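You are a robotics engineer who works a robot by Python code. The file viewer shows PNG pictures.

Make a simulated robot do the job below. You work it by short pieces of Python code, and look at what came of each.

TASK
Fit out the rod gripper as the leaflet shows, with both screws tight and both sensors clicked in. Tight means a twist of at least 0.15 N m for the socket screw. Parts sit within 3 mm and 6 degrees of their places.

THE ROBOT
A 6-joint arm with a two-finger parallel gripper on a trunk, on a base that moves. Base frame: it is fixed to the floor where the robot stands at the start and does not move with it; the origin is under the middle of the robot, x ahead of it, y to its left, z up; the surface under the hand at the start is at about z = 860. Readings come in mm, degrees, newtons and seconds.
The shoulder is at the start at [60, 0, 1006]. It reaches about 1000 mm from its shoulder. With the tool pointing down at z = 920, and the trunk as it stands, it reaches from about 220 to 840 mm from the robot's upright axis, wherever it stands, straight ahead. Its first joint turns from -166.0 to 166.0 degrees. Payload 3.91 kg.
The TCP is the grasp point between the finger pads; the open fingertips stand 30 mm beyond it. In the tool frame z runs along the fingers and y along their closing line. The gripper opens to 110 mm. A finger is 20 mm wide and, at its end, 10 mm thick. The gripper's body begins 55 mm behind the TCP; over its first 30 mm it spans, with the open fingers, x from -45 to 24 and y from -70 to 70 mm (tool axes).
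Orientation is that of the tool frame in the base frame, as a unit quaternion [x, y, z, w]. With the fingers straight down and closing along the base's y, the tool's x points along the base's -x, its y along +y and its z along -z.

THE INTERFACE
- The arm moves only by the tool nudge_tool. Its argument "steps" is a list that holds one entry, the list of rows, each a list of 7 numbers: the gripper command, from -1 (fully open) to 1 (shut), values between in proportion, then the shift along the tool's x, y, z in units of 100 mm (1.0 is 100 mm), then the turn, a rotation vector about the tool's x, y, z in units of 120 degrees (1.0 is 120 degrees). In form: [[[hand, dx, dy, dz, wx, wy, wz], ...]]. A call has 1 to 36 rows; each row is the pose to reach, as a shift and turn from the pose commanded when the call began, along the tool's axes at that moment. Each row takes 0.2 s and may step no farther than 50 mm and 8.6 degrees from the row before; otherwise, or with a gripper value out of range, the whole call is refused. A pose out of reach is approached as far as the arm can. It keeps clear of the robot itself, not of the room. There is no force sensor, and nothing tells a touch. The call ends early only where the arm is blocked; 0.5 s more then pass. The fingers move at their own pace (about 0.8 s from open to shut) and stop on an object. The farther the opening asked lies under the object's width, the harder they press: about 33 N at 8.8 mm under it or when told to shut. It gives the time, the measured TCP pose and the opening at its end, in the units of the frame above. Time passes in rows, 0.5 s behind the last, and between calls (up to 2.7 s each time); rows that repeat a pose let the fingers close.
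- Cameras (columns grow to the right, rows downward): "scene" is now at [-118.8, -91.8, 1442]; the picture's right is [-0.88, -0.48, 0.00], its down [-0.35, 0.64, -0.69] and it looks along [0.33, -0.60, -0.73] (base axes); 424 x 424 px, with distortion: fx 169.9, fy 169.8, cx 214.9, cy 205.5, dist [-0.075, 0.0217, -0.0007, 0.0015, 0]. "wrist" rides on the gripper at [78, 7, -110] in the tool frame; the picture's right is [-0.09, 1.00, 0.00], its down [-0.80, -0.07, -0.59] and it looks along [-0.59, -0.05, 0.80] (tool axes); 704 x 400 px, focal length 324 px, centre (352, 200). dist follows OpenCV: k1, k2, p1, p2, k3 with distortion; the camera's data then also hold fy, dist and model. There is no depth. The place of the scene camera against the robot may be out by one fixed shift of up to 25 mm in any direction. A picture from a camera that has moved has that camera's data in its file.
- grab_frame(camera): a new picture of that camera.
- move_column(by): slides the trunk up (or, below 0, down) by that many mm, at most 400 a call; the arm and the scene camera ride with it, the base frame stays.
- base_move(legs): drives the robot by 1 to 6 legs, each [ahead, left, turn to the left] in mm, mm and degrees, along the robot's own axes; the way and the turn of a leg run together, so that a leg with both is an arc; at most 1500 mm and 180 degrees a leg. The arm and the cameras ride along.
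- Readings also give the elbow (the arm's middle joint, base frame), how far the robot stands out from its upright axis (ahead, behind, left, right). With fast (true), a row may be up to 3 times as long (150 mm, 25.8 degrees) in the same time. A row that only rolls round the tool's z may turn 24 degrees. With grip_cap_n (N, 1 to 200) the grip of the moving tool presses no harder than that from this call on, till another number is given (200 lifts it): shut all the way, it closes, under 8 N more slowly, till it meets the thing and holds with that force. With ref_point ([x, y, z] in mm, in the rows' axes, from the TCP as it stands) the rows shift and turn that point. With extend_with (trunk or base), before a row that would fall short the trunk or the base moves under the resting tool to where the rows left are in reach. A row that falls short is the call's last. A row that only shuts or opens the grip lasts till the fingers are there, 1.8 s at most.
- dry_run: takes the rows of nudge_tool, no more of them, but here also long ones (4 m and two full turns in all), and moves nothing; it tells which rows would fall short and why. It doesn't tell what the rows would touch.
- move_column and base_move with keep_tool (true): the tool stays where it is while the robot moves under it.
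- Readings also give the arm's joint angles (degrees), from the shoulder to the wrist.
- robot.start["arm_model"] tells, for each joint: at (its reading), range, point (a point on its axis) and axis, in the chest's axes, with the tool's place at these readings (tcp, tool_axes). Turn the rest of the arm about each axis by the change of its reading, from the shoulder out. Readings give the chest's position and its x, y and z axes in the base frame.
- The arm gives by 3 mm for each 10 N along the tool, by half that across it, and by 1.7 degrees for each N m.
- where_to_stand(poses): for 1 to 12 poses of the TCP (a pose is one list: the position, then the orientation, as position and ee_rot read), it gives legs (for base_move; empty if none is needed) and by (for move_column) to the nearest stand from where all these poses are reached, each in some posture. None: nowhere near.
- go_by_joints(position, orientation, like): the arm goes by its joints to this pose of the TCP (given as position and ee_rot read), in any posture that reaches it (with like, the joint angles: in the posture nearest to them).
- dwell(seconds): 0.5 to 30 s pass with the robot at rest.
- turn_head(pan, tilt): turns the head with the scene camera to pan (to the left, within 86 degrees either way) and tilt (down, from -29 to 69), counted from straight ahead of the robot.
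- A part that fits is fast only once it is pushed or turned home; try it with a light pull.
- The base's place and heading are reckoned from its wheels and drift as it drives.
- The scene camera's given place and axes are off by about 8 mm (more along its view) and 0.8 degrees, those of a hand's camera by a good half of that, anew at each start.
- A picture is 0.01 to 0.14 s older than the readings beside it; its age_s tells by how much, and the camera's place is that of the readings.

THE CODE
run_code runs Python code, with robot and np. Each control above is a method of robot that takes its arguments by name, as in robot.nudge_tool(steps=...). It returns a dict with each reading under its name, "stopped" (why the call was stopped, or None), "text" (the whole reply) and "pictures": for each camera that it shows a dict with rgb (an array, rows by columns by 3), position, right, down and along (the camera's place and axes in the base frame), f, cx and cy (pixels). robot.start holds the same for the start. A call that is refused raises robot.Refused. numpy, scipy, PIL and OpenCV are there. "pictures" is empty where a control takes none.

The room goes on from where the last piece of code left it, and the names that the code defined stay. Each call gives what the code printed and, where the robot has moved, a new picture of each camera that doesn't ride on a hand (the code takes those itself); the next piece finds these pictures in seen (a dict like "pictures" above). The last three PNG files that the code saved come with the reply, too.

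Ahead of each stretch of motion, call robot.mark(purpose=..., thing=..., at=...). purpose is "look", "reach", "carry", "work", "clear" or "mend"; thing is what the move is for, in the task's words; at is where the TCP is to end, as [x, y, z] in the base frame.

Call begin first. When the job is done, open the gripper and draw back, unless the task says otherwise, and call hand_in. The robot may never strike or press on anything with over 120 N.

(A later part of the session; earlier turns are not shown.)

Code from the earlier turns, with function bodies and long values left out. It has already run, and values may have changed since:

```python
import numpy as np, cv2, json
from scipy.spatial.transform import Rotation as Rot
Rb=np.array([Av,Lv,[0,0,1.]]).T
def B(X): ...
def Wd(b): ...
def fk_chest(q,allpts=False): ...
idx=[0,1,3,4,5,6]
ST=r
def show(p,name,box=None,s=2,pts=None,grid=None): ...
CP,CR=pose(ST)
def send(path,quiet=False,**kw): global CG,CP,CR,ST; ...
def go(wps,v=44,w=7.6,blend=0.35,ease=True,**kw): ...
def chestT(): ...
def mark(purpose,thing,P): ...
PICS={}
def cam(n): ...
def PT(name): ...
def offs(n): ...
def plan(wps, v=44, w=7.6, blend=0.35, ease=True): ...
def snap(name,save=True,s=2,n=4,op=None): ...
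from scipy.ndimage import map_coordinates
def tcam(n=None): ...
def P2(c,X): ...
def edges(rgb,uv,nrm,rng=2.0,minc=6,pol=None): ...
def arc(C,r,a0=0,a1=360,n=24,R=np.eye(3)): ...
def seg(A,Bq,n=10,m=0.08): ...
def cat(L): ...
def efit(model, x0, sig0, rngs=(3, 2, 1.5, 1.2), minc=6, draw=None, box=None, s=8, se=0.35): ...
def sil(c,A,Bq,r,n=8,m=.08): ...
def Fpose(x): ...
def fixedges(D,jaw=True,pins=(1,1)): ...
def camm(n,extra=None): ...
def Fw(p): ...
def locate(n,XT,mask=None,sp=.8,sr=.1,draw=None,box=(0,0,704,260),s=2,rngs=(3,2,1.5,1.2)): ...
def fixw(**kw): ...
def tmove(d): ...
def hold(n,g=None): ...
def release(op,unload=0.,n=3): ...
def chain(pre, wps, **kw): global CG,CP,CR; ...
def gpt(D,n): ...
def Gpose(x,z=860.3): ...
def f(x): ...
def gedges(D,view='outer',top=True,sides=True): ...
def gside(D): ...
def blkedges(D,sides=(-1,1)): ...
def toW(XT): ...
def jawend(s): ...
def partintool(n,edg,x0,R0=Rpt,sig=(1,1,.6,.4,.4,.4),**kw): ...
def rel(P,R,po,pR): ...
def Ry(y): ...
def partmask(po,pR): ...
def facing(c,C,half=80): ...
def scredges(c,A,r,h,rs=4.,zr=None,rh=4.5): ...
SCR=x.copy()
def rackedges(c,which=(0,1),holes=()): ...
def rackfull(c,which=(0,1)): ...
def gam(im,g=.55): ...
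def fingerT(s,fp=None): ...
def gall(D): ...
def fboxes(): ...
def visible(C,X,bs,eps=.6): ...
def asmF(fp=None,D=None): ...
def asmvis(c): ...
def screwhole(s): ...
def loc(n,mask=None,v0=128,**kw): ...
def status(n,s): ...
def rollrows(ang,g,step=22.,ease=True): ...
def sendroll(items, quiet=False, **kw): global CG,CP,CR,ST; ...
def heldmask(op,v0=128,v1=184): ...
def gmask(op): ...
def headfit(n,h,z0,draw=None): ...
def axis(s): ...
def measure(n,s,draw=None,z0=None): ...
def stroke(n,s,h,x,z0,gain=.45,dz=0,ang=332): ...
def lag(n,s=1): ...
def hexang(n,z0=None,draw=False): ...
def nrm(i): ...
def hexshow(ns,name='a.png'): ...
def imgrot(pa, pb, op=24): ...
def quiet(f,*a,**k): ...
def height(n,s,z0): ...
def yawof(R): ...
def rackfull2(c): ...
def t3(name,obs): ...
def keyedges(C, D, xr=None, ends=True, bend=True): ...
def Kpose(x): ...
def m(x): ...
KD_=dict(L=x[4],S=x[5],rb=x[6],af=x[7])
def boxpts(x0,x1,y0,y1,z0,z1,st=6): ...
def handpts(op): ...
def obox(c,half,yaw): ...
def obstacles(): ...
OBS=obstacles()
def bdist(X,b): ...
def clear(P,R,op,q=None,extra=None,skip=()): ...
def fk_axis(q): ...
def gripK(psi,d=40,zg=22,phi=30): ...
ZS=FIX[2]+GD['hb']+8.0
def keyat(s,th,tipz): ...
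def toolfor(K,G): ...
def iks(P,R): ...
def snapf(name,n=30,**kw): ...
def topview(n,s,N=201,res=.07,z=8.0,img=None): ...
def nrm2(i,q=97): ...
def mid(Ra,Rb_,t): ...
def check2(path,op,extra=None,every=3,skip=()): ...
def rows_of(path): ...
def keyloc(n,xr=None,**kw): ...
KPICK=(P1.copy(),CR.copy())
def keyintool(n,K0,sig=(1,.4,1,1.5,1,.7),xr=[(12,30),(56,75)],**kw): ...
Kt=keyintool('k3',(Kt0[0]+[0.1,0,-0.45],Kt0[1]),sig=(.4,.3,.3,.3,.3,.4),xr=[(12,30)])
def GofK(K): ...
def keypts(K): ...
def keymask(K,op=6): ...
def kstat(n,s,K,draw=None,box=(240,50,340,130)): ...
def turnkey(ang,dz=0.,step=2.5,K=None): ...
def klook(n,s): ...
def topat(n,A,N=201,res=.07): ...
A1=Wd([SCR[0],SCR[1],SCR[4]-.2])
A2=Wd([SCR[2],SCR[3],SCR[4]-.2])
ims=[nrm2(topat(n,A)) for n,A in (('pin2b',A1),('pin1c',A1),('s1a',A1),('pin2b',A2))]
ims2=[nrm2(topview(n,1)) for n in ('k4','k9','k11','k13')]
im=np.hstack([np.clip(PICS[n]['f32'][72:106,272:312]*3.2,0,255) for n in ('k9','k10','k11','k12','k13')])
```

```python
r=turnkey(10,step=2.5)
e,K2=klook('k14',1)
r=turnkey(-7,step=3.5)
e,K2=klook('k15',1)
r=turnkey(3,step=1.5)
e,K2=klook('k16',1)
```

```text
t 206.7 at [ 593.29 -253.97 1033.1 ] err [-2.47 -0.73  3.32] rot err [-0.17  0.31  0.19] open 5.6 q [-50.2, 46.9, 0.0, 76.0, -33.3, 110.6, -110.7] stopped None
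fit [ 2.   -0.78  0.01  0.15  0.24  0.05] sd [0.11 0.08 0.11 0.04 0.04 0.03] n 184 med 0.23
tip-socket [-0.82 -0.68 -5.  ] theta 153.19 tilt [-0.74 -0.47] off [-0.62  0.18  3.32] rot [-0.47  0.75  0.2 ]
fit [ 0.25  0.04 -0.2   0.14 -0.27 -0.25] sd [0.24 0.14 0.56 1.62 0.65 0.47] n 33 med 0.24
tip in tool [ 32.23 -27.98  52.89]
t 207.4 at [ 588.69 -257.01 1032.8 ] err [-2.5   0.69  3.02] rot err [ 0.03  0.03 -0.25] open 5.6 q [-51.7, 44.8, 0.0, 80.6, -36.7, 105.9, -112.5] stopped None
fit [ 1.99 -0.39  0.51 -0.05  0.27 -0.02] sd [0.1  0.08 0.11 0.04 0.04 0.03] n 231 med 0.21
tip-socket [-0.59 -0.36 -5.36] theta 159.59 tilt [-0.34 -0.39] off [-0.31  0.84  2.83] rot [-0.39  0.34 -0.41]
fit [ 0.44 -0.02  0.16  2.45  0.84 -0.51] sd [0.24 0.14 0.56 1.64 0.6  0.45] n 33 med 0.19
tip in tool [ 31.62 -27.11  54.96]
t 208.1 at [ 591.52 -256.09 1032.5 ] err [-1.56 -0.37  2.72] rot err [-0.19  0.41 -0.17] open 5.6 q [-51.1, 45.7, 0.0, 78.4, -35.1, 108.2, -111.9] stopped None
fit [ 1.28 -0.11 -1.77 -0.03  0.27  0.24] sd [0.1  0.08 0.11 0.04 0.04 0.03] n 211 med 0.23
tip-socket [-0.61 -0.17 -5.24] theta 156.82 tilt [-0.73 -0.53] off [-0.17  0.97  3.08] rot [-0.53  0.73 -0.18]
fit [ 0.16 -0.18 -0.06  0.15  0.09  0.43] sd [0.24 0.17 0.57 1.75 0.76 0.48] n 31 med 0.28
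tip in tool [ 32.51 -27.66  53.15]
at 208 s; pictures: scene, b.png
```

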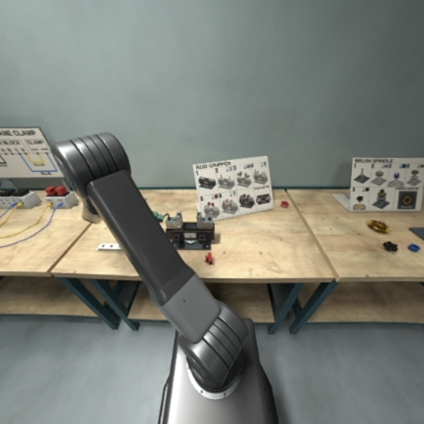

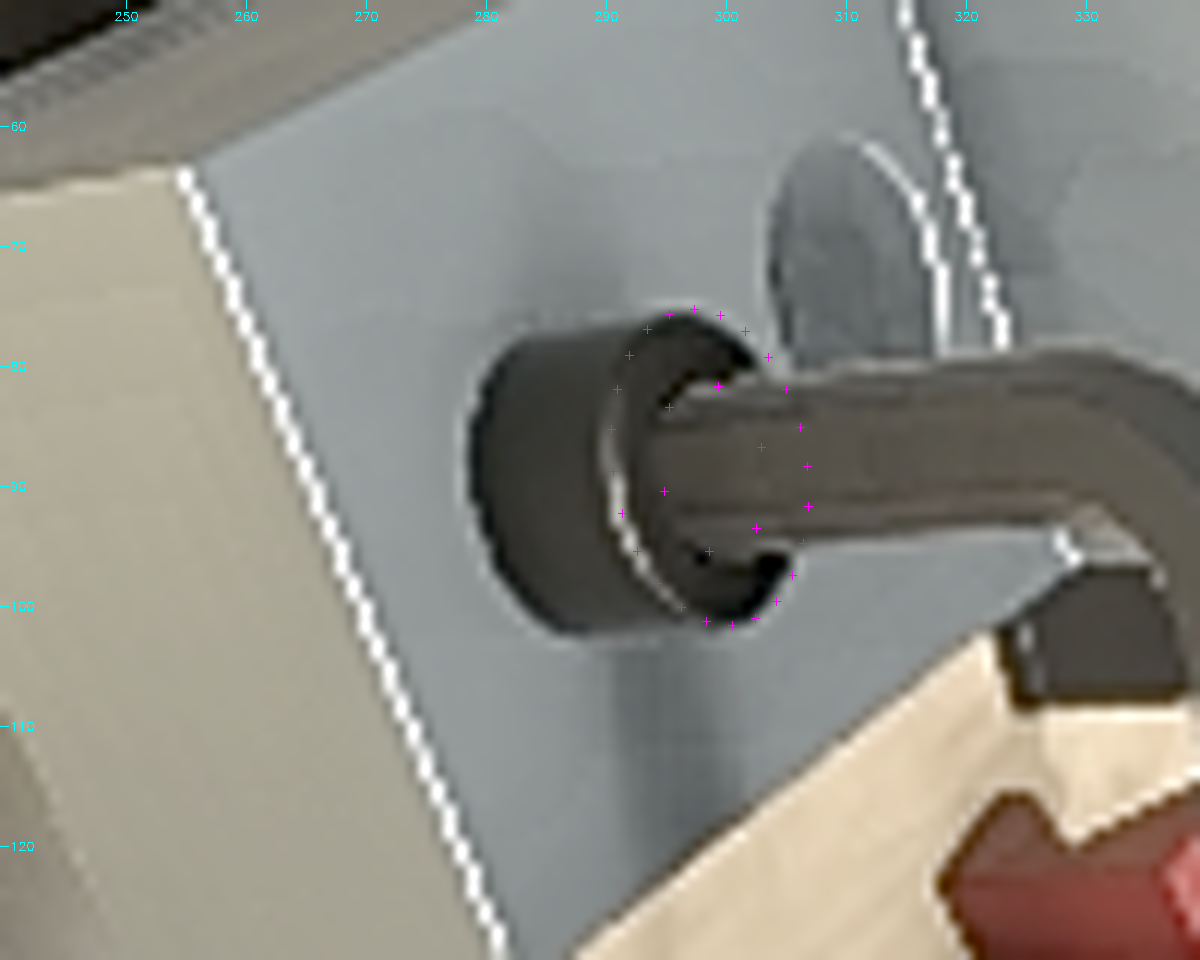

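```python
mark('clear','socket screw',CP+[0,0,20])
r=go([(CP+[0,0,8],CR,1,3),(CP+[0,0,20],CR,1,8)],ease=False)
p=snapf('k17',n=16);e=kstat('k17',1,Kt)
K2=keyintool('k17',Kt,sig=(.6,.4,.4,1,1,1),xr=[(12,30)])
show(np.hstack([nrm2(topview('k4',1)),nrm2(topview('k17',1))])[...,None].repeat(3,2),'a.png',s=3)
show(gam(p['rgb'],.6),'b.png',box=(230,60,330,130),s=12,grid=10)
```

```text
t 209.9 at [ 592.43 -255.14 1051.1 ] err [-0.66  0.58  1.32] rot err [0.3  0.15 0.1 ] open 5.6 q [-51.0, 44.2, 0.0, 77.7, -35.8, 109.4, -113.2] stopped None
fit [ 1.87 -1.34 -0.79  0.08  0.12  0.04] sd [0.1  0.08 0.12 0.04 0.04 0.03] n 227 med 0.2
tip-socket [ 1.85 -0.1  12.9 ] theta 157.0 tilt [-0.35  0.03] off [1.88 0.49 1.35] rot [0.03 0.35 0.  ]
fit [ 0.13 -0.12  0.13  0.45  0.03  0.35] sd [0.16 0.13 0.38 0.43 0.46 0.27] n 40 med 0.14
tip in tool [ 32.38 -27.58  53.46]
at 210 s; pictures: scene, a.png, b.png
```

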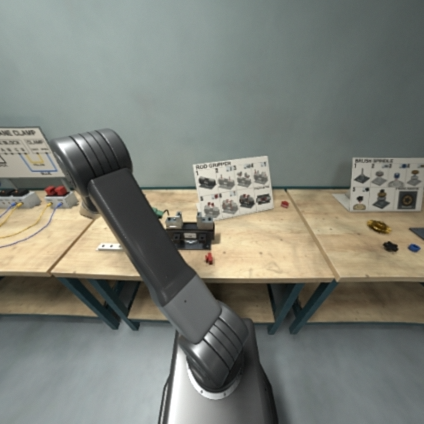

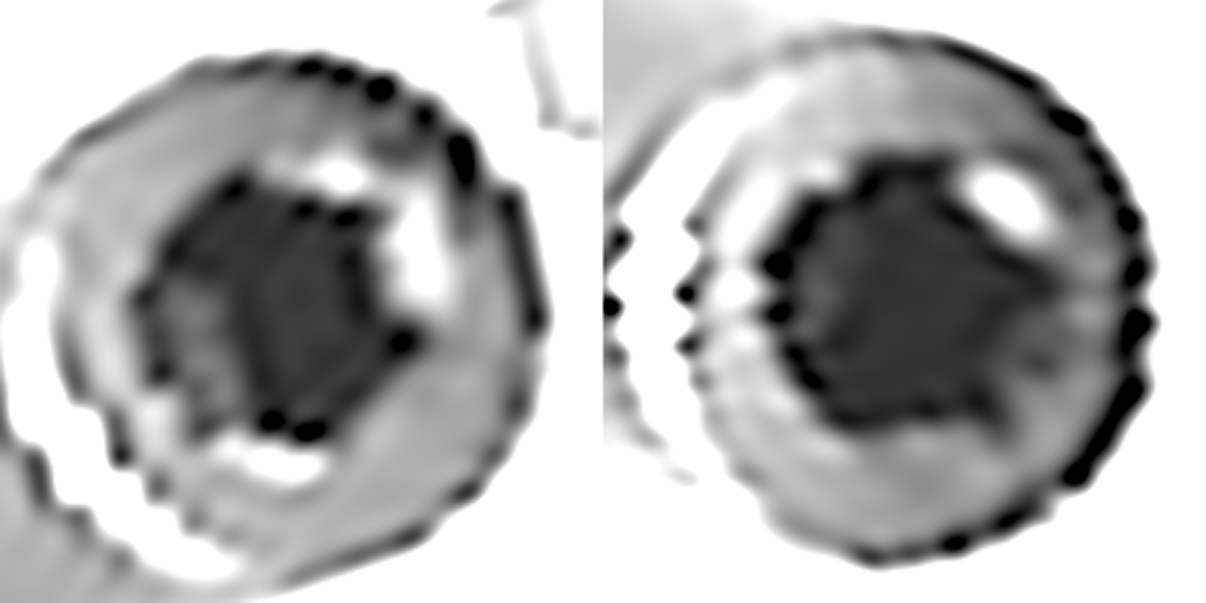

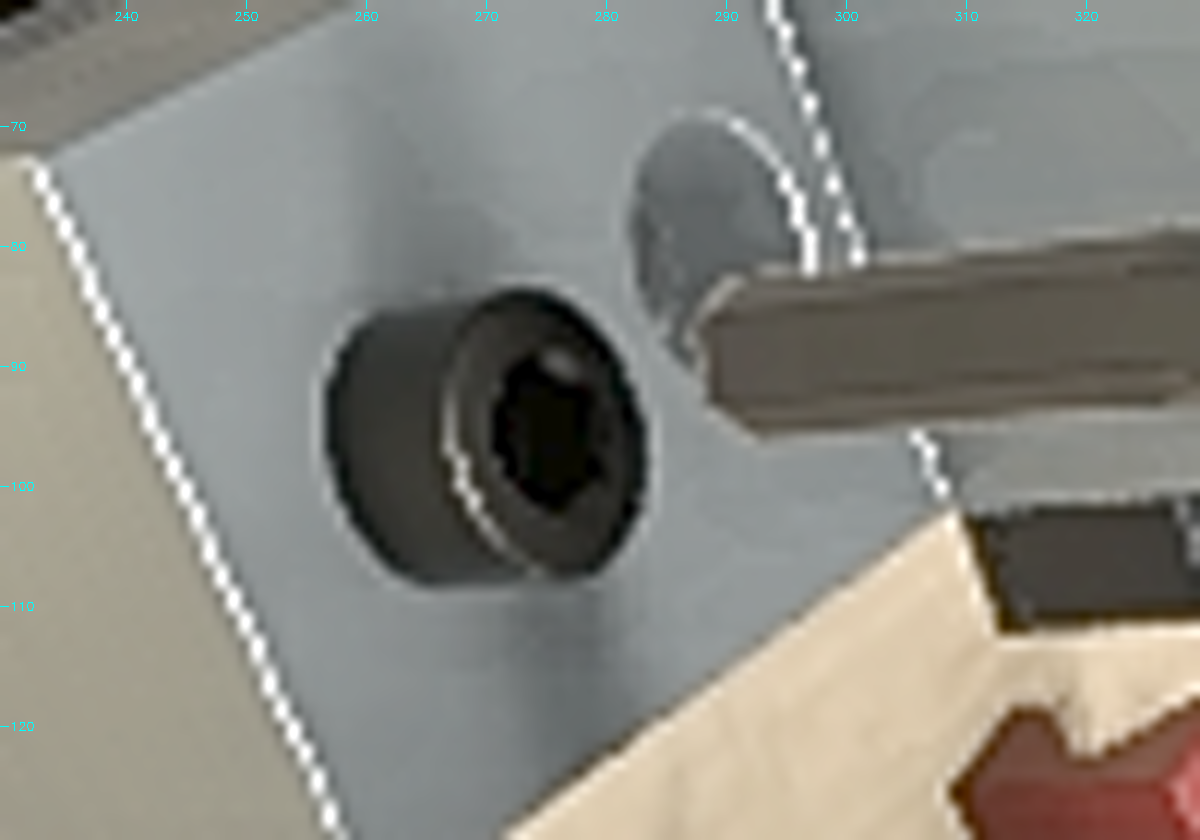

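```python
import inspect
print(OBS.keys()); print(KD_, ZS)
print('CP',B(CP), 'Kt',Kt)
print('tool axes in bench', B(CR[:,0]),B(CR[:,1]),B(CR[:,2]))
G=GofK(Kt)
for th in (340,330,320,310,300,285,270,260):
    Ph,Rh=toolfor(keyat(-1,th,ZS+6),G)
    print(th,B(Ph).round(0),B(Rh[:,2]).round(2),B(Rh[:,0]).round(2))
    for q in iks(Ph,Rh):
        cl=clear(Ph,Rh,6,q)
        print('   ',q[idx].round(0),cl)
for th in (200,140,80,20):
    Ph,Rh=toolfor(keyat(-1,th,ZS+6),G)
    print(th,B(Ph).round(0),B(Rh[:,2]).round(2),B(Rh[:,0]).round(2))
    for q in iks(Ph,Rh):
        cl=clear(Ph,Rh,6,q)
        print('   ',q[idx].round(0),cl)
print(B(KPICK[0]),B(KPICK[1][:,0]),B(KPICK[1][:,2]),[q[idx].round(0) for q in iks(*KPICK)])
```

```text
dict_keys(['fix0', 'fix1', 'fix2', 'fix3', 'fix4', 'fix5', 'fix6', 'fix7', 'fix8', 'fix9', 'fix10', 'fix11', 'fix12', 'fix13', 'fix14', 'plate', 'ports', 'table', 'kplate', 'rest1', 'rest2', 'rack', 'sens0', 'sens1', 'red1', 'leaf'])
{'L': np.float64(91.444693926595), 'S': np.float64(32.48709710947794), 'rb': np.float64(10.38070234163163), 'af': np.float64(5.748470367839371)} 994.4338229667425
CP [ 593.08 -255.72 1049.78] Kt (array([37.66,  0.34, 37.91]), array([[-0.94, -0.17, -0.3 ],
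       [-0.  , -0.87,  0.5 ],
       [-0.35,  0.47,  0.81]]))
tool axes in bench [ 0.98 -0.09  0.17] [-0.19 -0.46  0.87] [ 0.   -0.88 -0.47]
340 [ 664. -499. 1044.] [-0.05  0.88 -0.47] [-0.98  0.04  0.17]
    [ 19.  38.  76.  56.  97. -20.] {'fing': (34.8, 'fix0'), 'body': (101.7, 'fix0'), 'back': (131.7, 'fix0'), 'cam': (147.1, 'fix0'), 'wrist': (186.7, 'fix0'), 'arm': (198.1, 'leaf')}
    [  28.   40.   90. -130.  -93.  143.] {'fing': (34.8, 'fix0'), 'body': (101.7, 'fix0'), 'back': (131.7, 'fix0'), 'cam': (147.1, 'fix0'), 'wrist': (186.7, 'fix0'), 'arm': (186.9, 'table')}
330 [ 657. -505. 1044.] [ 0.11  0.88 -0.47] [-0.96  0.21  0.17]
    [ 21.  34.  81.  59.  90. -18.] {'fing': (34.6, 'fix0'), 'body': (102.8, 'fix0'), 'back': (131.4, 'fix0'), 'cam': (145.2, 'fix0'), 'wrist': (187.1, 'fix0'), 'arm': (202.9, 'fix0')}
    [  30.   36.   97. -125.  -86.  144.] {'fing': (34.6, 'fix0'), 'body': (102.8, 'fix0'), 'back': (131.4, 'fix0'), 'cam': (145.2, 'fix0'), 'wrist': (187.1, 'fix0'), 'arm': (186.1, 'table')}
320 [ 649. -510. 1044.] [ 0.26  0.84 -0.47] [-0.91  0.37  0.17]
    [ 23.  31.  87.  62.  82. -16.] {'fing': (34.9, 'fix0'), 'body': (100.6, 'fix0'), 'back': (129.2, 'fix0'), 'cam': (143.0, 'fix0'), 'wrist': (184.7, 'fix0'), 'arm': (202.6, 'fix0')}
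    [  31.   33.  103. -119.  -79.  144.] {'fing': (34.9, 'fix0'), 'body': (100.6, 'fix0'), 'back': (129.2, 'fix0'), 'cam': (143.0, 'fix0'), 'wrist': (184.7, 'fix0'), 'arm': (185.8, 'table')}
310 [ 641. -513. 1044.] [ 0.4   0.79 -0.47] [-0.83  0.53  0.17]
    [ 25.  27.  93.  66.  75. -15.] {'fing': (35.7, 'fix0'), 'body': (98.3, 'fix0'), 'back': (127.4, 'fix0'), 'cam': (141.3, 'fix0'), 'wrist': (182.7, 'fix0'), 'arm': (200.3, 'fix0')}
    [  32.   29.  110. -112.  -72.  144.] {'fing': (35.7, 'fix0'), 'body': (98.3, 'fix0'), 'back': (127.4, 'fix0'), 'cam': (141.3, 'fix0'), 'wrist': (182.7, 'fix0'), 'arm': (185.9, 'table')}
300 [ 632. -515. 1044.] [ 0.53  0.71 -0.47] [-0.73  0.66  0.17]
    [ 26.  23.  99.  70.  67. -13.] {'fing': (36.5, 'fix0'), 'body': (96.5, 'fix0'), 'back': (125.9, 'fix0'), 'cam': (140.2, 'fix0'), 'wrist': (181.2, 'fix0'), 'arm': (198.5, 'fix0')}
    [  32.   25.  117. -104.  -65.  143.] {'fing': (36.5, 'fix0'), 'body': (96.5, 'fix0'), 'back': (125.9, 'fix0'), 'cam': (140.2, 'fix0'), 'wrist': (181.2, 'fix0'), 'arm': (186.4, 'table')}
285 [ 618. -515. 1044.] [ 0.7   0.54 -0.47] [-0.53  0.83  0.17]
    [ 26.  17. 107.  78.  54. -11.] {'fing': (37.3, 'fix0'), 'body': (95.1, 'fix0'), 'back': (125.1, 'fix0'), 'cam': (139.8, 'fix0'), 'wrist': (180.1, 'fix0'), 'arm': (196.8, 'fix0')}
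    [ 28.  20. 126. -87. -53. 141.] {'fing': (37.3, 'fix0'), 'body': (95.1, 'fix0'), 'back': (125.1, 'fix0'), 'cam': (139.8, 'fix0'), 'wrist': (180.1, 'fix0'), 'arm': (188.4, 'table')}
270 [ 605. -512. 1044.] [ 0.81  0.35 -0.47] [-0.3   0.94  0.17]
    [ 23.  10. 114.  87.  39. -10.] {'fing': (37.2, 'fix0'), 'body': (95.4, 'fix0'), 'back': (125.4, 'fix0'), 'cam': (140.8, 'fix0'), 'wrist': (180.5, 'fix0'), 'arm': (196.4, 'fix0')}
    [ 16.  14. 133. -61. -40. 134.] {'fing': (37.2, 'fix0'), 'body': (95.4, 'fix0'), 'back': (125.4, 'fix0'), 'cam': (140.8, 'fix0'), 'wrist': (180.5, 'fix0'), 'arm': (186.9, 'red1')}
260 [ 597. -508. 1044.] [ 0.86  0.2  -0.47] [-0.13  0.98  0.17]
    [  3.  10. 134. -31. -28. 122.] {'fing': (36.8, 'fix0'), 'body': (96.6, 'fix0'), 'back': (125.9, 'fix1'), 'cam': (136.2, 'fix1'), 'wrist': (179.7, 'fix1'), 'arm': (188.9, 'fix1')}
    [ 19.   7. 118.  95.  28. -11.] {'fing': (36.8, 'fix0'), 'body': (96.6, 'fix0'), 'back': (125.9, 'fix1'), 'cam': (136.2, 'fix1'), 'wrist': (179.7, 'fix1'), 'arm': (196.8, 'fix0')}
200 [ 573. -462. 1044.] [ 0.6  -0.65 -0.47] [0.78 0.6  0.17]
    [ -33.   17.  129.  -81.   62. -117.] {'fing': (35.5, 'fix0'), 'body': (64.2, 'fix2'), 'back': (68.0, 'fix12'), 'cam': (65.3, 'fix11'), 'wrist': (121.1, 'fix11'), 'arm': (149.0, 'fix11')}
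    [-27.  14. 110. 107. -63.  37.] {'fing': (35.5, 'fix0'), 'body': (64.2, 'fix2'), 'back': (68.0, 'fix12'), 'cam': (65.3, 'fix11'), 'wrist': (121.1, 'fix11'), 'arm': (148.9, 'fix11')}
140 [ 600. -417. 1044.] [-0.26 -0.84 -0.47] [ 0.91 -0.37  0.17]
    [ -33.   39.   89.  -35.  104. -110.] {'fing': (8.2, 'fix2'), 'body': (-2.8, 'fix11'), 'back': (10.3, 'fix8'), 'cam': (59.7, 'fix9'), 'wrist': (67.7, 'fix8'), 'arm': (84.9, 'fix7')}
    [ -22.   38.   77.  134. -108.   53.] {'fing': (8.2, 'fix2'), 'body': (-2.8, 'fix11'), 'back': (10.3, 'fix8'), 'cam': (59.7, 'fix9'), 'wrist': (67.7, 'fix8'), 'arm': (93.6, 'fix8')}
80 [ 653. -419. 1044.] [-0.86 -0.2  -0.47] [ 0.13 -0.98  0.17]
20 [ 677. -465. 1044.] [-0.6   0.65 -0.47] [-0.78 -0.6   0.17]
[668.57 -93.36 898.13] [-0.2  -0.93  0.3 ] [ 0.46 -0.36 -0.81] [array([-55.,  54.,  75., -42.,  61.,  -3.]), array([-46.,  53.,  64., 140., -65., 161.])]
at 210 s; pictures: none, as the robot has not moved
```

```python
Ph,Rh=toolfor(keyat(-1,320,ZS+7),G)
def tiltdown(R,deg):
    z=R[:,2];ax=np.cross(z,[0,0,-1.]);ax/=np.linalg.norm(ax);return Rot.from_rotvec(ax*np.radians(deg)).as_matrix()@R
def rz(d): return Rot.from_euler('z',d,degrees=True).as_matrix()
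for td in (15,25,35):
    wps=[(CP+[0,0,22],CR,1.0,20)]
    for t in (0.25,0.5,0.75):
        R=tiltdown(rz(163*t)@CR,td*np.sin(np.pi*t))
        P=CP+(Ph-CP)*t+[0,0,45+12*np.sin(np.pi*t)]+Wd([25*np.sin(np.pi*t),0,0])
        wps.append((P,R,1.0))
    wps+=[(Ph+[0,0,28],Rh,1.0),(Ph,Rh,1.0,15)]
    path=plan(wps);print('td',td,len(path))
    check2(path,6,keypts(Kt),every=2)
```

```text
td 15 27
0 [ 593. -256. 1056.] [ -51.   44.   78.  -36.  110. -114.] 0.0 dq 0 held (26.1, 'fix7')
2 [ 599. -268. 1078.] [ -51.   39.   81.  -40.  105. -120.] 0.0 dq 6 held (32.1, 'fix8')
4 [ 610. -290. 1088.] [ -50.   32.   90.  -47.   92. -128.] 0.0 dq 6 held (32.4, 'fix8')
6 [ 622. -313. 1099.] [ -47.   25.   98.  -52.   78. -137.] 0.0 dq 7 held (41.3, 'fix8')
8 [ 630. -336. 1103.] [ -43.   19.  105.  -58.   64. -146.] 0.0 dq 7 held (45.4, 'fix8')
10 [ 638. -359. 1103.] [ -36.   13.  111.  -63.   48. -157.] 0.0 dq 8 held (46.8, 'fix8')
12 [ 646. -381. 1104.] [ -28.    9.  115.  -63.   30. -172.] 2.0 dq 9 held (46.9, 'fix10')
13 [ 647. -393. 1104.] [ -21.    8.  119.  -71.   19. -172.] 10.1 dq 11 held (46.9, 'fix10')
14 [ 649. -404. 1103.] [ -14.    8.  121.  -81.    6. -172.] 13.1 dq 12 held (47.9, 'fix10')
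15 [ 650. -416. 1102.] [   1.    7.  119. -119.  -12. -148.] 0.0 dq 38 held (50.6, 'fix10')
16 [ 651. -427. 1101.] [   4.    8.  119. -106.  -19. -168.] 0.0 dq 20 held (49.0, 'fix4')
17 [ 652. -439. 1100.] [  10.    9.  117. -110.  -29. -172.] 7.9 dq 10 held (41.9, 'fix4')
18 [ 653. -450. 1098.] [  14.   10.  113. -116.  -39. -172.] 24.3 dq 10 held (35.3, 'fix4')
19 [ 652. -461. 1093.] [  18.   12.  109. -121.  -48. -172.] 45.7 dq 9 held (29.5, 'fix4')
20 [ 651. -473. 1089.] [  20.   15.  105. -124.  -56. -172.] 68.2 dq 8 held (25.4, 'fix1')
21 [ 651. -484. 1084.] [  22.   18.  100. -127.  -64. -172.] 91.2 dq 8 held (22.5, 'fix1')
22 [ 650. -495. 1079.] [  23.   21.   95. -129.  -72. -172.] 114.6 dq 8 held (25.3, 'fix1')
23 [ 650. -506. 1074.] [  24.   25.   90. -131.  -79. -172.] 137.8 dq 8 held (33.5, 'fix1')
24 [ 649. -510. 1063.] [  24.   27.   88. -132.  -81. -172.] 149.3 dq 2 held (33.0, 'fix0')
25 [ 649. -510. 1050.] [  23.   28.   89. -132.  -80. -172.] 154.8 dq 1 held (19.7, 'fix0')
26 [ 649. -510. 1045.] [  23.   28.   89. -132.  -79. -172.] 156.7 dq 0 held (15.0, 'fix0')
td 25 28
0 [ 593. -256. 1056.] [ -51.   44.   78.  -36.  110. -113.] 0.0 dq 0 held (26.0, 'fix7')
2 [ 599. -267. 1077.] [ -51.   39.   81.  -39.  105. -120.] 0.0 dq 6 held (32.6, 'fix8')
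4 [ 609. -288. 1087.] [ -49.   32.   88.  -44.   92. -129.] 0.0 dq 6 held (31.7, 'fix8')
6 [ 620. -309. 1097.] [ -47.   25.   95.  -46.   79. -139.] 0.0 dq 7 held (37.3, 'fix8')
8 [ 629. -331. 1102.] [ -43.   19.  100.  -48.   66. -152.] 0.0 dq 6 held (40.1, 'fix8')
10 [ 636. -353. 1103.] [ -37.   14.  105.  -48.   53. -167.] 0.0 dq 8 held (39.3, 'fix8')
11 [ 640. -365. 1104.] [ -34.   12.  108.  -49.   46. -172.] 11.4 dq 7 held (39.2, 'fix9')
12 [ 644. -376. 1104.] [ -32.   11.  113.  -55.   37. -172.] 33.4 dq 9 held (38.8, 'fix9')
13 [ 647. -387. 1104.] [ -27.   11.  117.  -63.   27. -172.] 48.2 dq 10 held (38.9, 'fix10')
14 [ 648. -398. 1103.] [ -19.   10.  120.  -73.   14. -172.] 52.2 dq 12 held (40.4, 'fix10')
15 [ 649. -410. 1102.] [ -10.   10.  122.  -85.    1. -172.] 51.0 dq 13 held (43.8, 'fix9')
16 [ 650. -421. 1102.] [   6.    8.  111. -145.  -26. -128.] 0.0 dq 60 held (47.5, 'fix4')
18 [ 653. -443. 1100.] [  13.   10.  113. -125.  -35. -162.] 0.0 dq 15 held (33.7, 'fix4')
19 [ 652. -454. 1096.] [  16.   12.  112. -121.  -42. -172.] 6.5 dq 10 held (28.9, 'fix4')
20 [ 652. -465. 1092.] [  19.   14.  108. -125.  -50. -172.] 32.1 dq 8 held (25.8, 'fix4')
21 [ 651. -475. 1087.] [  21.   16.  104. -127.  -58. -172.] 58.3 dq 7 held (23.0, 'fix1')
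22 [ 651. -486. 1083.] [  22.   18.   99. -129.  -65. -172.] 84.9 dq 7 held (22.1, 'fix1')
23 [ 650. -496. 1079.] [  23.   21.   95. -130.  -72. -172.] 111.5 dq 7 held (26.2, 'fix1')
24 [ 649. -507. 1074.] [  24.   25.   89. -131.  -80. -172.] 137.7 dq 7 held (34.0, 'fix1')
25 [ 649. -510. 1063.] [  24.   27.   88. -132.  -81. -172.] 149.4 dq 2 held (32.7, 'fix0')
26 [ 649. -510. 1050.] [  23.   28.   89. -132.  -80. -172.] 154.8 dq 1 held (19.7, 'fix0')
27 [ 649. -510. 1045.] [  23.   28.   89. -132.  -79. -172.] 156.7 dq 0 held (15.0, 'fix0')
td 35 28
0 [ 593. -256. 1056.] [ -51.   44.   77.  -36.  110. -114.] 0.0 dq 1 held (26.5, 'fix7')
2 [ 599. -267. 1077.] [ -50.   39.   81.  -39.  104. -121.] 0.0 dq 6 held (33.0, 'fix8')
4 [ 609. -288. 1087.] [ -49.   31.   87.  -41.   91. -131.] 0.0 dq 6 held (32.1, 'fix8')
6 [ 619. -308. 1097.] [ -45.   24.   93.  -41.   78. -143.] 0.0 dq 6 held (36.1, 'fix8')
8 [ 628. -330. 1102.] [ -41.   18.   97.  -39.   67. -159.] 0.0 dq 8 held (37.0, 'fix8')
10 [ 636. -353. 1103.] [ -37.   15.  102.  -39.   56. -172.] 17.5 dq 6 held (33.5, 'fix8')
11 [ 640. -364. 1104.] [ -36.   14.  107.  -43.   48. -172.] 45.8 dq 7 held (33.1, 'fix8')
12 [ 644. -376. 1104.] [ -34.   13.  111.  -49.   40. -172.] 72.1 dq 8 held (32.8, 'fix9')
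13 [ 647. -387. 1104.] [ -29.   12.  117.  -58.   29. -172.] 89.4 dq 11 held (33.2, 'fix10')
14 [ 648. -399. 1103.] [ -21.   12.  121.  -70.   16. -172.] 92.2 dq 13 held (35.9, 'fix10')
15 [ 649. -410. 1102.] [ -10.   12.  123.  -85.    1. -172.] 88.9 dq 15 held (41.2, 'fix10')
16 [ 650. -422. 1101.] [   6.    9.  104. -158.  -38. -115.] 0.0 dq 73 held (42.5, 'fix4')
18 [ 653. -445. 1100.] [  13.   11.  107. -140.  -41. -149.] 0.0 dq 16 held (29.0, 'fix4')
20 [ 652. -465. 1092.] [  19.   14.  107. -128.  -51. -172.] 13.6 dq 8 held (23.9, 'fix1')
21 [ 651. -475. 1087.] [  21.   16.  103. -130.  -58. -172.] 43.8 dq 7 held (21.6, 'fix1')
22 [ 651. -485. 1083.] [  22.   19.   99. -131.  -65. -172.] 74.2 dq 7 held (21.9, 'fix1')
23 [ 650. -496. 1079.] [  23.   21.   95. -131.  -72. -172.] 104.4 dq 7 held (26.3, 'fix1')
24 [ 650. -506. 1075.] [  24.   25.   90. -131.  -79. -172.] 134.0 dq 7 held (33.6, 'fix1')
25 [ 649. -510. 1064.] [  24.   27.   88. -131.  -81. -172.] 149.0 dq 2 held (33.7, 'fix0')
26 [ 649. -510. 1050.] [  23.   28.   89. -132.  -80. -172.] 154.7 dq 1 held (20.0, 'fix0')
27 [ 649. -510. 1045.] [  23.   28.   89. -132.  -79. -172.] 156.7 dq 0 held (15.0, 'fix0')
at 210 s; pictures: none, as the robot has not moved
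```

```python
qa=np.array(ST['joint angles'],float);qe=iks(Ph,Rh)[0];print(qa,qe)
c_,A_=chestT()
def fkw(q):
    r=fk_chest(q);return c_+A_@r[0],A_@r[1]
for t in np.linspace(0,1,9):
    P,R=fkw(qa+(qe-qa)*t);print(round(t,2),B(P).round(0),B(R[:,2]).round(2),B(R[:,0]).round(2), 'key low',(keypts(Kt)@R.T)[:,2].min().round(0))
for bend in (0,-25):
    wps=[(CP+[0,0,25],CR,1.0,20)]
    for t in np.linspace(0,1,7)[1:-1]:
        q=qa+(qe-qa)*t;q[5]+=bend*np.sin(np.pi*t)
        _,R=fkw(q)
        P=CP+(Ph-CP)*t+[0,0,40+25*np.sin(np.pi*t)]
        wps.append((P,R,1.0))
    wps+=[(Ph+[0,0,28],Rh,1.0),(Ph,Rh,1.0,15)]
    path=plan(wps);print('bend',bend,len(path))
    check2(path,6,keypts(Kt),every=2)
```

```text
[ -51.    44.2    0.    77.7  -35.8  109.4 -113.2] [ 23.41  30.54   0.    86.95  62.46  82.39 -15.96]
0.0 [ 592. -255. 1052.] [ 0.   -0.88 -0.47] [ 0.98 -0.09  0.17] key low -44.0
0.12 [ 593. -312. 1025.] [-0.26 -0.75 -0.61] [ 0.87 -0.46  0.2 ] key low -47.0
0.25 [ 586. -354. 1003.] [-0.47 -0.53 -0.71] [ 0.6  -0.78  0.18] key low -51.0
0.38 [ 578. -383.  988.] [-0.59 -0.24 -0.77] [ 0.22 -0.97  0.13] key low -54.0
0.5 [ 576. -403.  982.] [-0.61  0.08 -0.79] [-0.22 -0.97  0.07] key low -57.0
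0.62 [ 583. -419.  985.] [-0.51  0.39 -0.77] [-0.62 -0.78  0.02] key low -58.0
0.75 [ 600. -438.  997.] [-0.32  0.64 -0.7 ] [-0.9  -0.43  0.01] key low -57.0
0.88 [ 624. -466. 1017.] [-0.05  0.8  -0.6 ] [-1.   -0.01  0.06] key low -52.0
1.0 [ 649. -510. 1045.] [ 0.26  0.84 -0.47] [-0.91  0.37  0.17] key low -44.0
bend 0 32
0 [ 593. -256. 1056.] [ -51.   44.   78.  -36.  110. -114.] 0.0 dq 0 held (26.2, 'fix7')
2 [ 595. -265. 1081.] [ -48.   42.   74.  -33.  114. -112.] 0.0 dq 4 held (29.2, 'fix8')
4 [ 600. -286. 1094.] [ -43.   40.   72.  -25.  115. -105.] 7.3 dq 4 held (30.5, 'fix8')
5 [ 602. -296. 1100.] [ -41.   39.   71.  -21.  115. -101.] 12.1 dq 4 held (35.5, 'fix12')
6 [ 604. -306. 1103.] [-38.  38.  70. -17. 115. -97.] 16.8 dq 4 held (37.8, 'fix12')
7 [ 606. -315. 1105.] [-35.  37.  69. -13. 115. -92.] 20.0 dq 5 held (41.6, 'fix12')
8 [ 608. -325. 1107.] [-33.  37.  69.  -9. 115. -87.] 21.6 dq 5 held (46.9, 'fix11')
9 [ 611. -335. 1109.] [-30.  36.  68.  -5. 115. -83.] 21.7 dq 5 held (52.0, 'fix2')
10 [ 613. -344. 1110.] [-27.  35.  67.  -1. 115. -78.] 21.2 dq 5 held (47.2, 'fix2')
11 [ 615. -353. 1111.] [-24.  35.  67.   3. 115. -73.] 20.6 dq 5 held (43.4, 'fix2')
12 [ 617. -362. 1111.] [-21.  35.  66.   7. 115. -69.] 18.5 dq 5 held (40.8, 'fix2')
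13 [ 619. -372. 1112.] [-18.  34.  66.  11. 115. -64.] 14.7 dq 5 held (39.7, 'fix2')
14 [ 621. -381. 1112.] [-15.  34.  65.  15. 115. -59.] 9.4 dq 5 held (39.6, 'fix2')
15 [ 623. -390. 1112.] [-12.  34.  64.  18. 115. -55.] 4.6 dq 5 held (38.8, 'fix2')
16 [ 625. -399. 1111.] [ -9.  34.  64.  22. 115. -50.] 0.0 dq 5 held (38.0, 'fix1')
18 [ 629. -417. 1109.] [ -3.  32.  66.  29. 111. -42.] 0.0 dq 4 held (36.8, 'fix1')
20 [ 633. -435. 1106.] [  2.  31.  69.  35. 107. -34.] 0.0 dq 4 held (35.9, 'fix1')
22 [ 637. -453. 1102.] [  8.  30.  72.  41. 102. -27.] 0.0 dq 3 held (35.1, 'fix1')
24 [ 641. -471. 1096.] [ 13.  29.  76.  48.  97. -21.] 0.0 dq 3 held (34.6, 'fix1')
26 [ 645. -489. 1085.] [ 18.  28.  80.  54.  91. -17.] 0.0 dq 3 held (33.4, 'fix1')
28 [ 649. -507. 1075.] [ 23.  28.  85.  61.  85. -13.] 0.0 dq 3 held (36.0, 'fix1')
30 [ 649. -510. 1050.] [ 23.  30.  87.  62.  83. -15.] 0.0 dq 2 held (19.8, 'fix0')
31 [ 649. -510. 1045.] [ 23.  31.  87.  62.  82. -16.] 0.0 dq 1 held (15.0, 'fix0')
bend -25 34
0 [ 593. -256. 1056.] [ -51.   44.   78.  -36.  110. -114.] 0.0 dq 0 held (26.2, 'fix7')
2 [ 595. -264. 1080.] [ -49.   41.   75.  -33.  111. -112.] 0.0 dq 4 held (31.0, 'fix8')
4 [ 599. -283. 1092.] [ -44.   37.   74.  -25.  109. -105.] 0.0 dq 4 held (28.2, 'fix8')
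6 [ 603. -301. 1102.] [-40.  33.  73. -18. 107. -99.] 0.0 dq 4 held (34.4, 'fix8')
8 [ 607. -317. 1105.] [-35.  31.  72. -11. 104. -91.] 0.0 dq 4 held (36.7, 'fix10')
10 [ 610. -334. 1109.] [-30.  28.  72.  -5. 101. -83.] 0.0 dq 4 held (44.0, 'fix10')
12 [ 614. -350. 1110.] [-25.  26.  73.   1.  98. -75.] 0.0 dq 4 held (46.5, 'fix5')
14 [ 618. -367. 1111.] [-20.  25.  74.   7.  95. -66.] 0.0 dq 4 held (38.2, 'fix5')
16 [ 621. -383. 1112.] [-15.  23.  75.  13.  92. -58.] 0.0 dq 4 held (34.8, 'fix3')
18 [ 625. -400. 1111.] [-10.  22.  76.  19.  90. -50.] 0.0 dq 4 held (30.8, 'fix1')
20 [ 629. -416. 1109.] [ -5.  22.  77.  25.  88. -42.] 0.0 dq 4 held (28.3, 'fix1')
22 [ 632. -434. 1106.] [  1.  22.  78.  31.  87. -35.] 0.0 dq 4 held (27.7, 'fix1')
24 [ 636. -451. 1102.] [  6.  22.  79.  38.  86. -28.] 0.0 dq 3 held (28.7, 'fix1')
26 [ 640. -469. 1097.] [ 12.  23.  81.  45.  85. -21.] 0.0 dq 3 held (31.0, 'fix1')
28 [ 644. -488. 1086.] [ 17.  25.  83.  53.  85. -17.] 0.0 dq 4 held (31.9, 'fix1')
30 [ 649. -506. 1075.] [ 23.  28.  85.  61.  84. -13.] 0.0 dq 4 held (35.9, 'fix1')
32 [ 649. -510. 1050.] [ 23.  30.  87.  62.  83. -15.] 0.0 dq 2 held (19.8, 'fix0')
33 [ 649. -510. 1045.] [ 23.  31.  87.  62.  82. -16.] 0.0 dq 1 held (15.0, 'fix0')
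at 210 s; pictures: none, as the robot has not moved
```

```python
d=robot.dry_run(steps=[rows_of(path[:36])]);print(d['text'][:400])
if 'short' not in d['text'] or 'no row' in d['text'].lower() or 'none' in d['text'].lower():
    mark('carry','hex key to the right socket screw',Ph)
    send(path)
    snapf('kr0',n=8);e=kstat('kr0',-1,Kt,'b.png')
    show(PICS['kr0'],'a.png',s=2)
```

```text
every row is in reach
t 217.7 at [ 648.2  -507.21 1045.5 ] err [-1.12  2.48  0.52] rot err [-0.07 -0.05  0.02] open 5.6 q [23.0, 30.0, 0.0, 87.4, 62.6, 82.0, -15.7] stopped None
fit [-0.7   1.19 -0.35 -0.02 -0.12 -0.1 ] sd [0.15 0.08 0.12 0.05 0.07 0.04] n 136 med 0.14
tip-socket [-0.37  1.18  8.  ] theta 319.76 tilt [0.26 0.23] off [-0.77  0.9   0.92] rot [ 0.23 -0.26 -0.24]
at 218 s; pictures: scene, c.png, b.png, a.png
```

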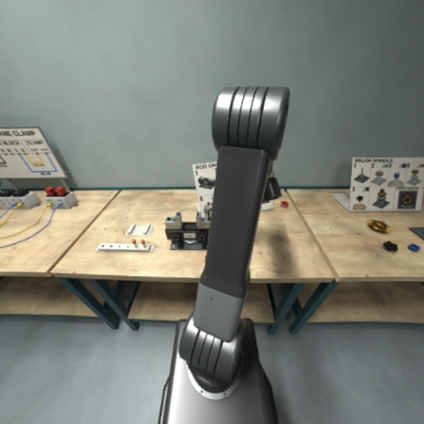

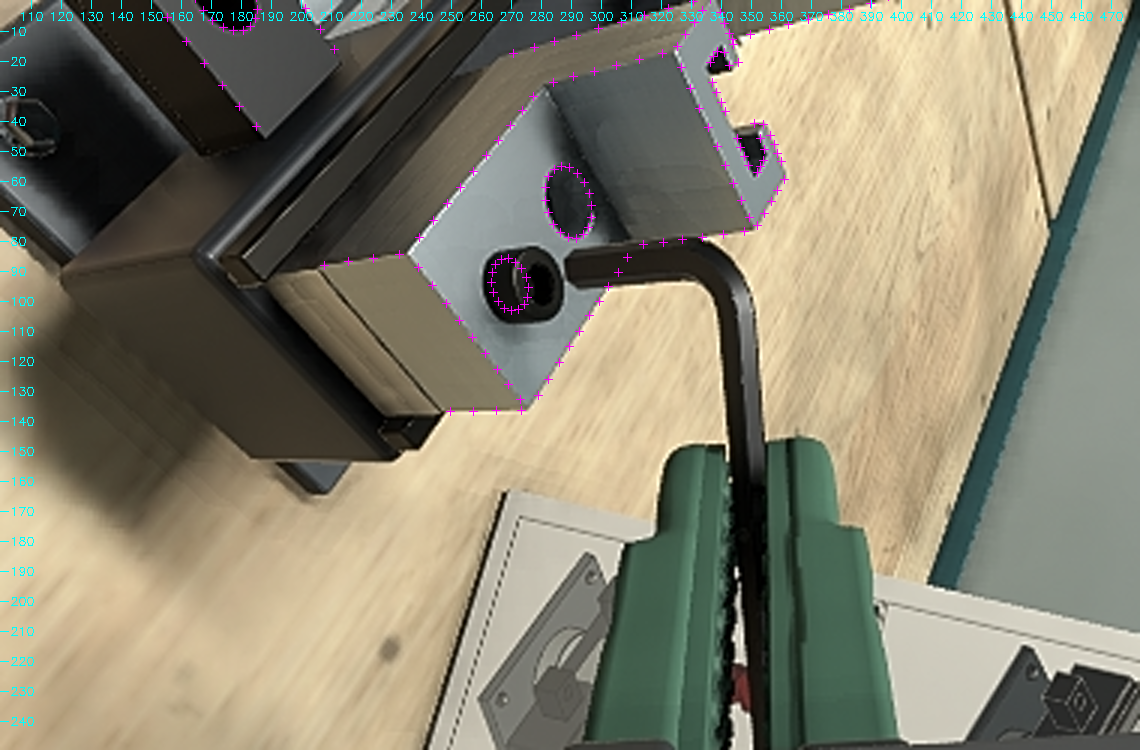

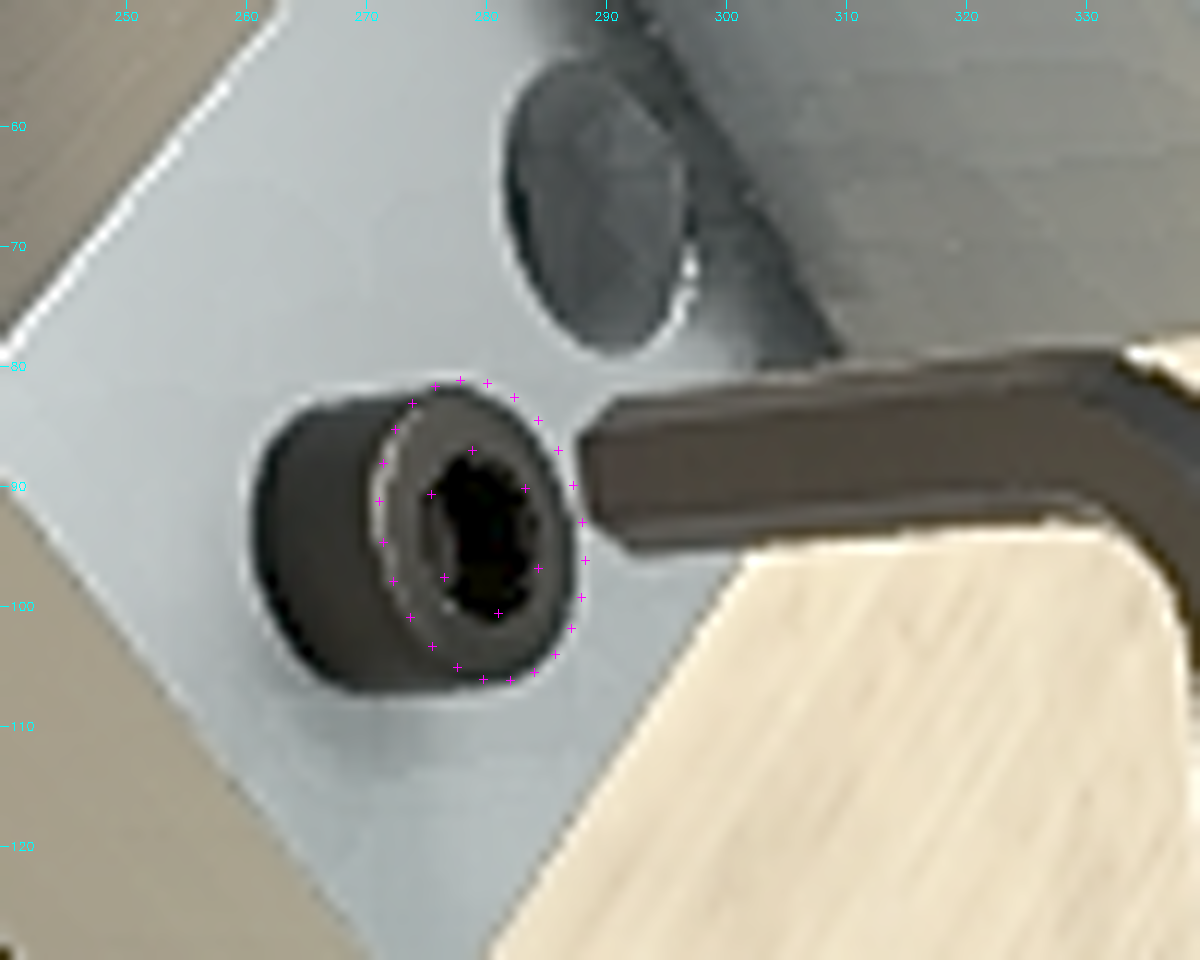

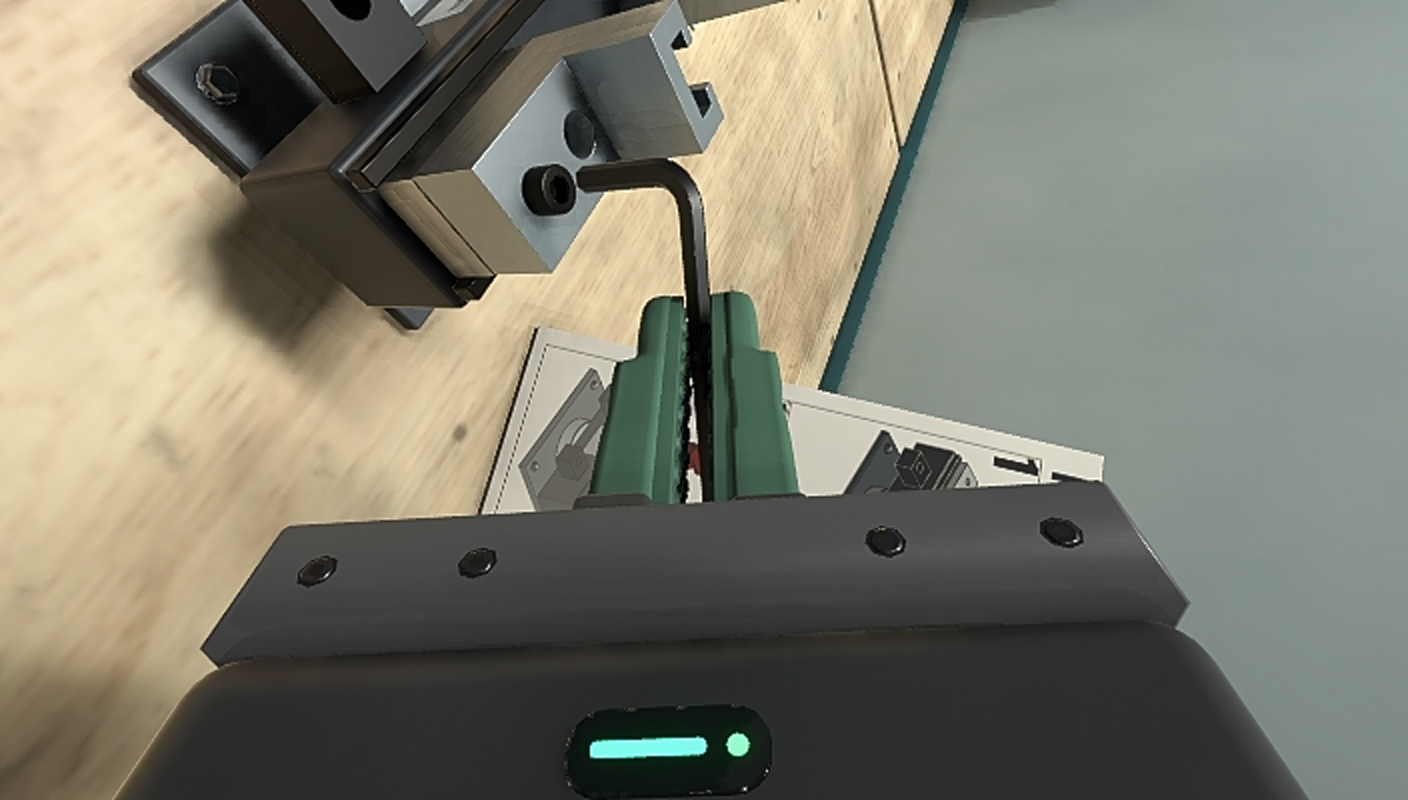

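```python
K2=keyintool('kr0',Kt,sig=(1,.4,.6,3,3,2),xr=[(12,30)],ends=False)
print(K2[0]+K2[1]@[0,KD_['S'],0], Kt[0]+Kt[1]@[0,KD_['S'],0])
P1=CP-np.array([e[0],e[1],0])+[0,0,-6]
mark('work','right socket screw: set the hex key in',P1+[0,0,-7])
go([(P1,CR,1.0,3)],ease=False)
e,K2=klook('kr1',-1)
```

```text
fit [ 0.1  -0.18  0.04  0.78 -0.08  0.68] sd [0.22 0.14 0.55 1.47 0.55 0.35] n 34 med 0.17
tip in tool [ 32.54 -27.38  53.41]
[ 32.54 -27.38  53.41] [ 32.11 -27.81  53.15]
t 218.6 at [ 650.16 -510.74 1041.1 ] err [0.47 0.13 2.12] rot err [ 0.18 -0.02  0.01] open 5.6 q [23.3, 30.7, 0.0, 87.4, 62.6, 81.9, -16.5] stopped None
fit [-1.67 -0.08  0.55 -0.01 -0.06 -0.03] sd [0.15 0.08 0.13 0.05 0.08 0.05] n 125 med 0.13
tip-socket [ 0.49 -1.2   2.66] theta 319.73 tilt [0.22 0.22] off [-0.26 -0.31  1.56] rot [ 0.22 -0.21 -0.27]
fit [ 0.13 -0.16 -0.04  0.52 -0.22  0.72] sd [0.22 0.14 0.56 1.46 0.55 0.37] n 34 med 0.17
tip in tool [ 32.67 -27.46  53.13]
at 219 s; pictures: scene, b.png
```

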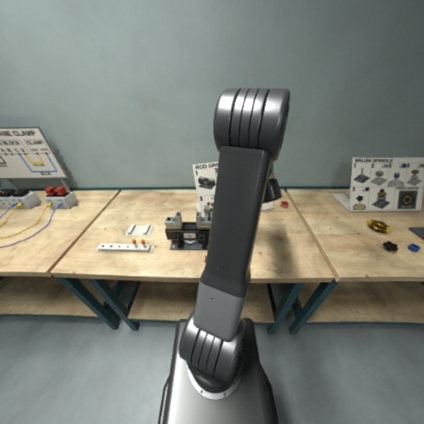

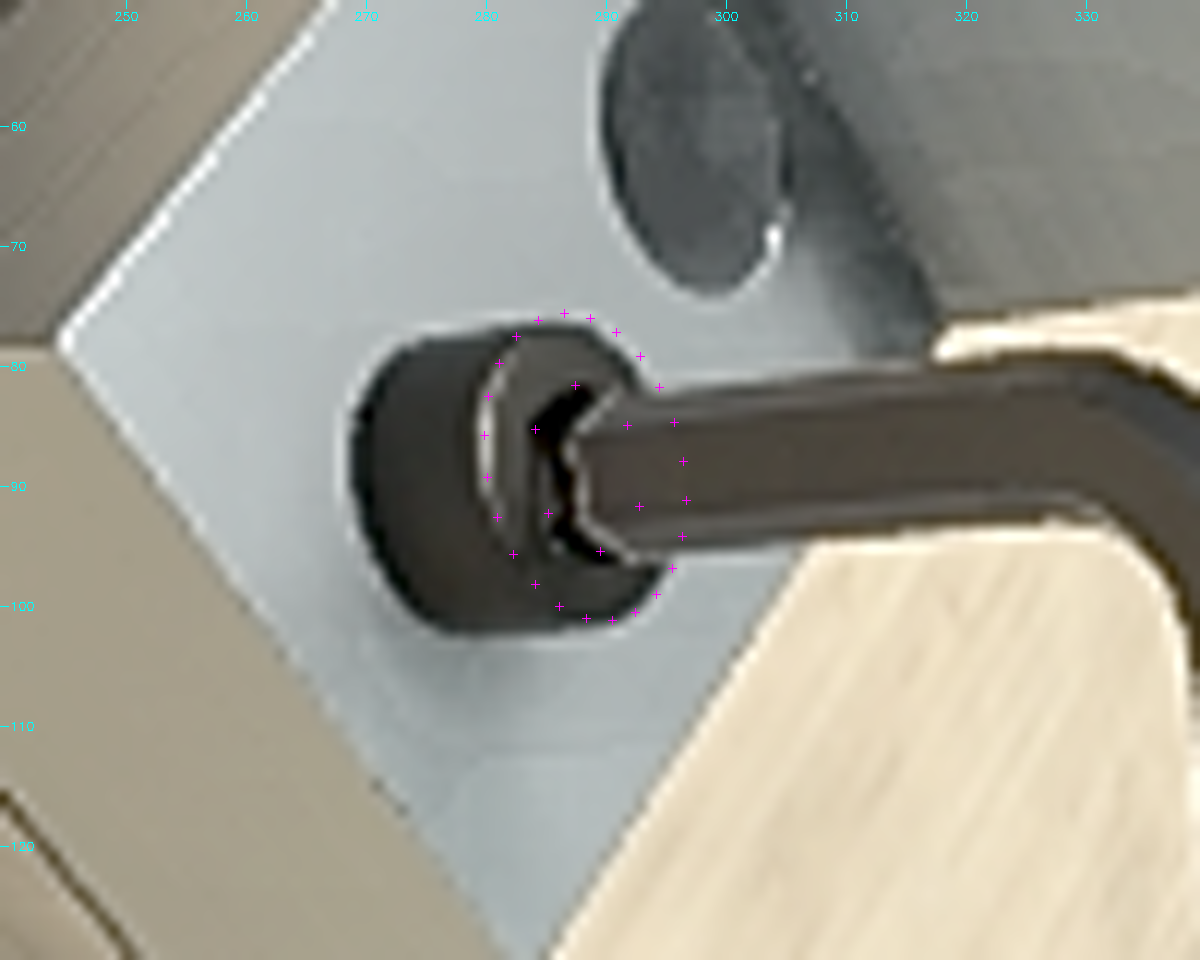

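```python
P1=CP+Wd([-0.2,0.8,-1.8])
go([(P1,CR,1.0,2)],ease=False)
e,K2=klook('kr2',-1)
P_,R_=loc('kr2',mask=keymask(Kt));print('with K2',B(P_+R_@(K2[0]+K2[1]@[0,KD_['S'],0])-axis(-1)-[0,0,8]))
```

```text
t 219.2 at [ 649.74 -510.68 1037.9 ] err [ 0.25 -0.62  0.72] rot err [ 0.18 -0.02  0.01] open 5.6 q [23.2, 30.8, 0.0, 87.6, 62.7, 81.7, -16.8] stopped None
fit [-0.89 -0.34  0.36  0.01 -0.03 -0.17] sd [0.15 0.08 0.13 0.06 0.08 0.05] n 123 med 0.15
tip-socket [ 0.32 -0.52  0.41] theta 319.78 tilt [0.23 0.26] off [-0.21 -0.44  1.09] rot [ 0.26 -0.23 -0.22]
fit [ 0.22 -0.11 -0.08  0.27  0.    0.44] sd [0.23 0.14 0.56 1.45 0.56 0.39] n 34 med 0.15
tip in tool [ 32.57 -27.58  53.14]
fit [-0.89 -0.34  0.36  0.01 -0.03 -0.17] sd [0.15 0.08 0.13 0.06 0.08 0.05] n 123 med 0.15
with K2 [-0.03 -0.27  0.69]
at 219 s; pictures: scene, b.png
```

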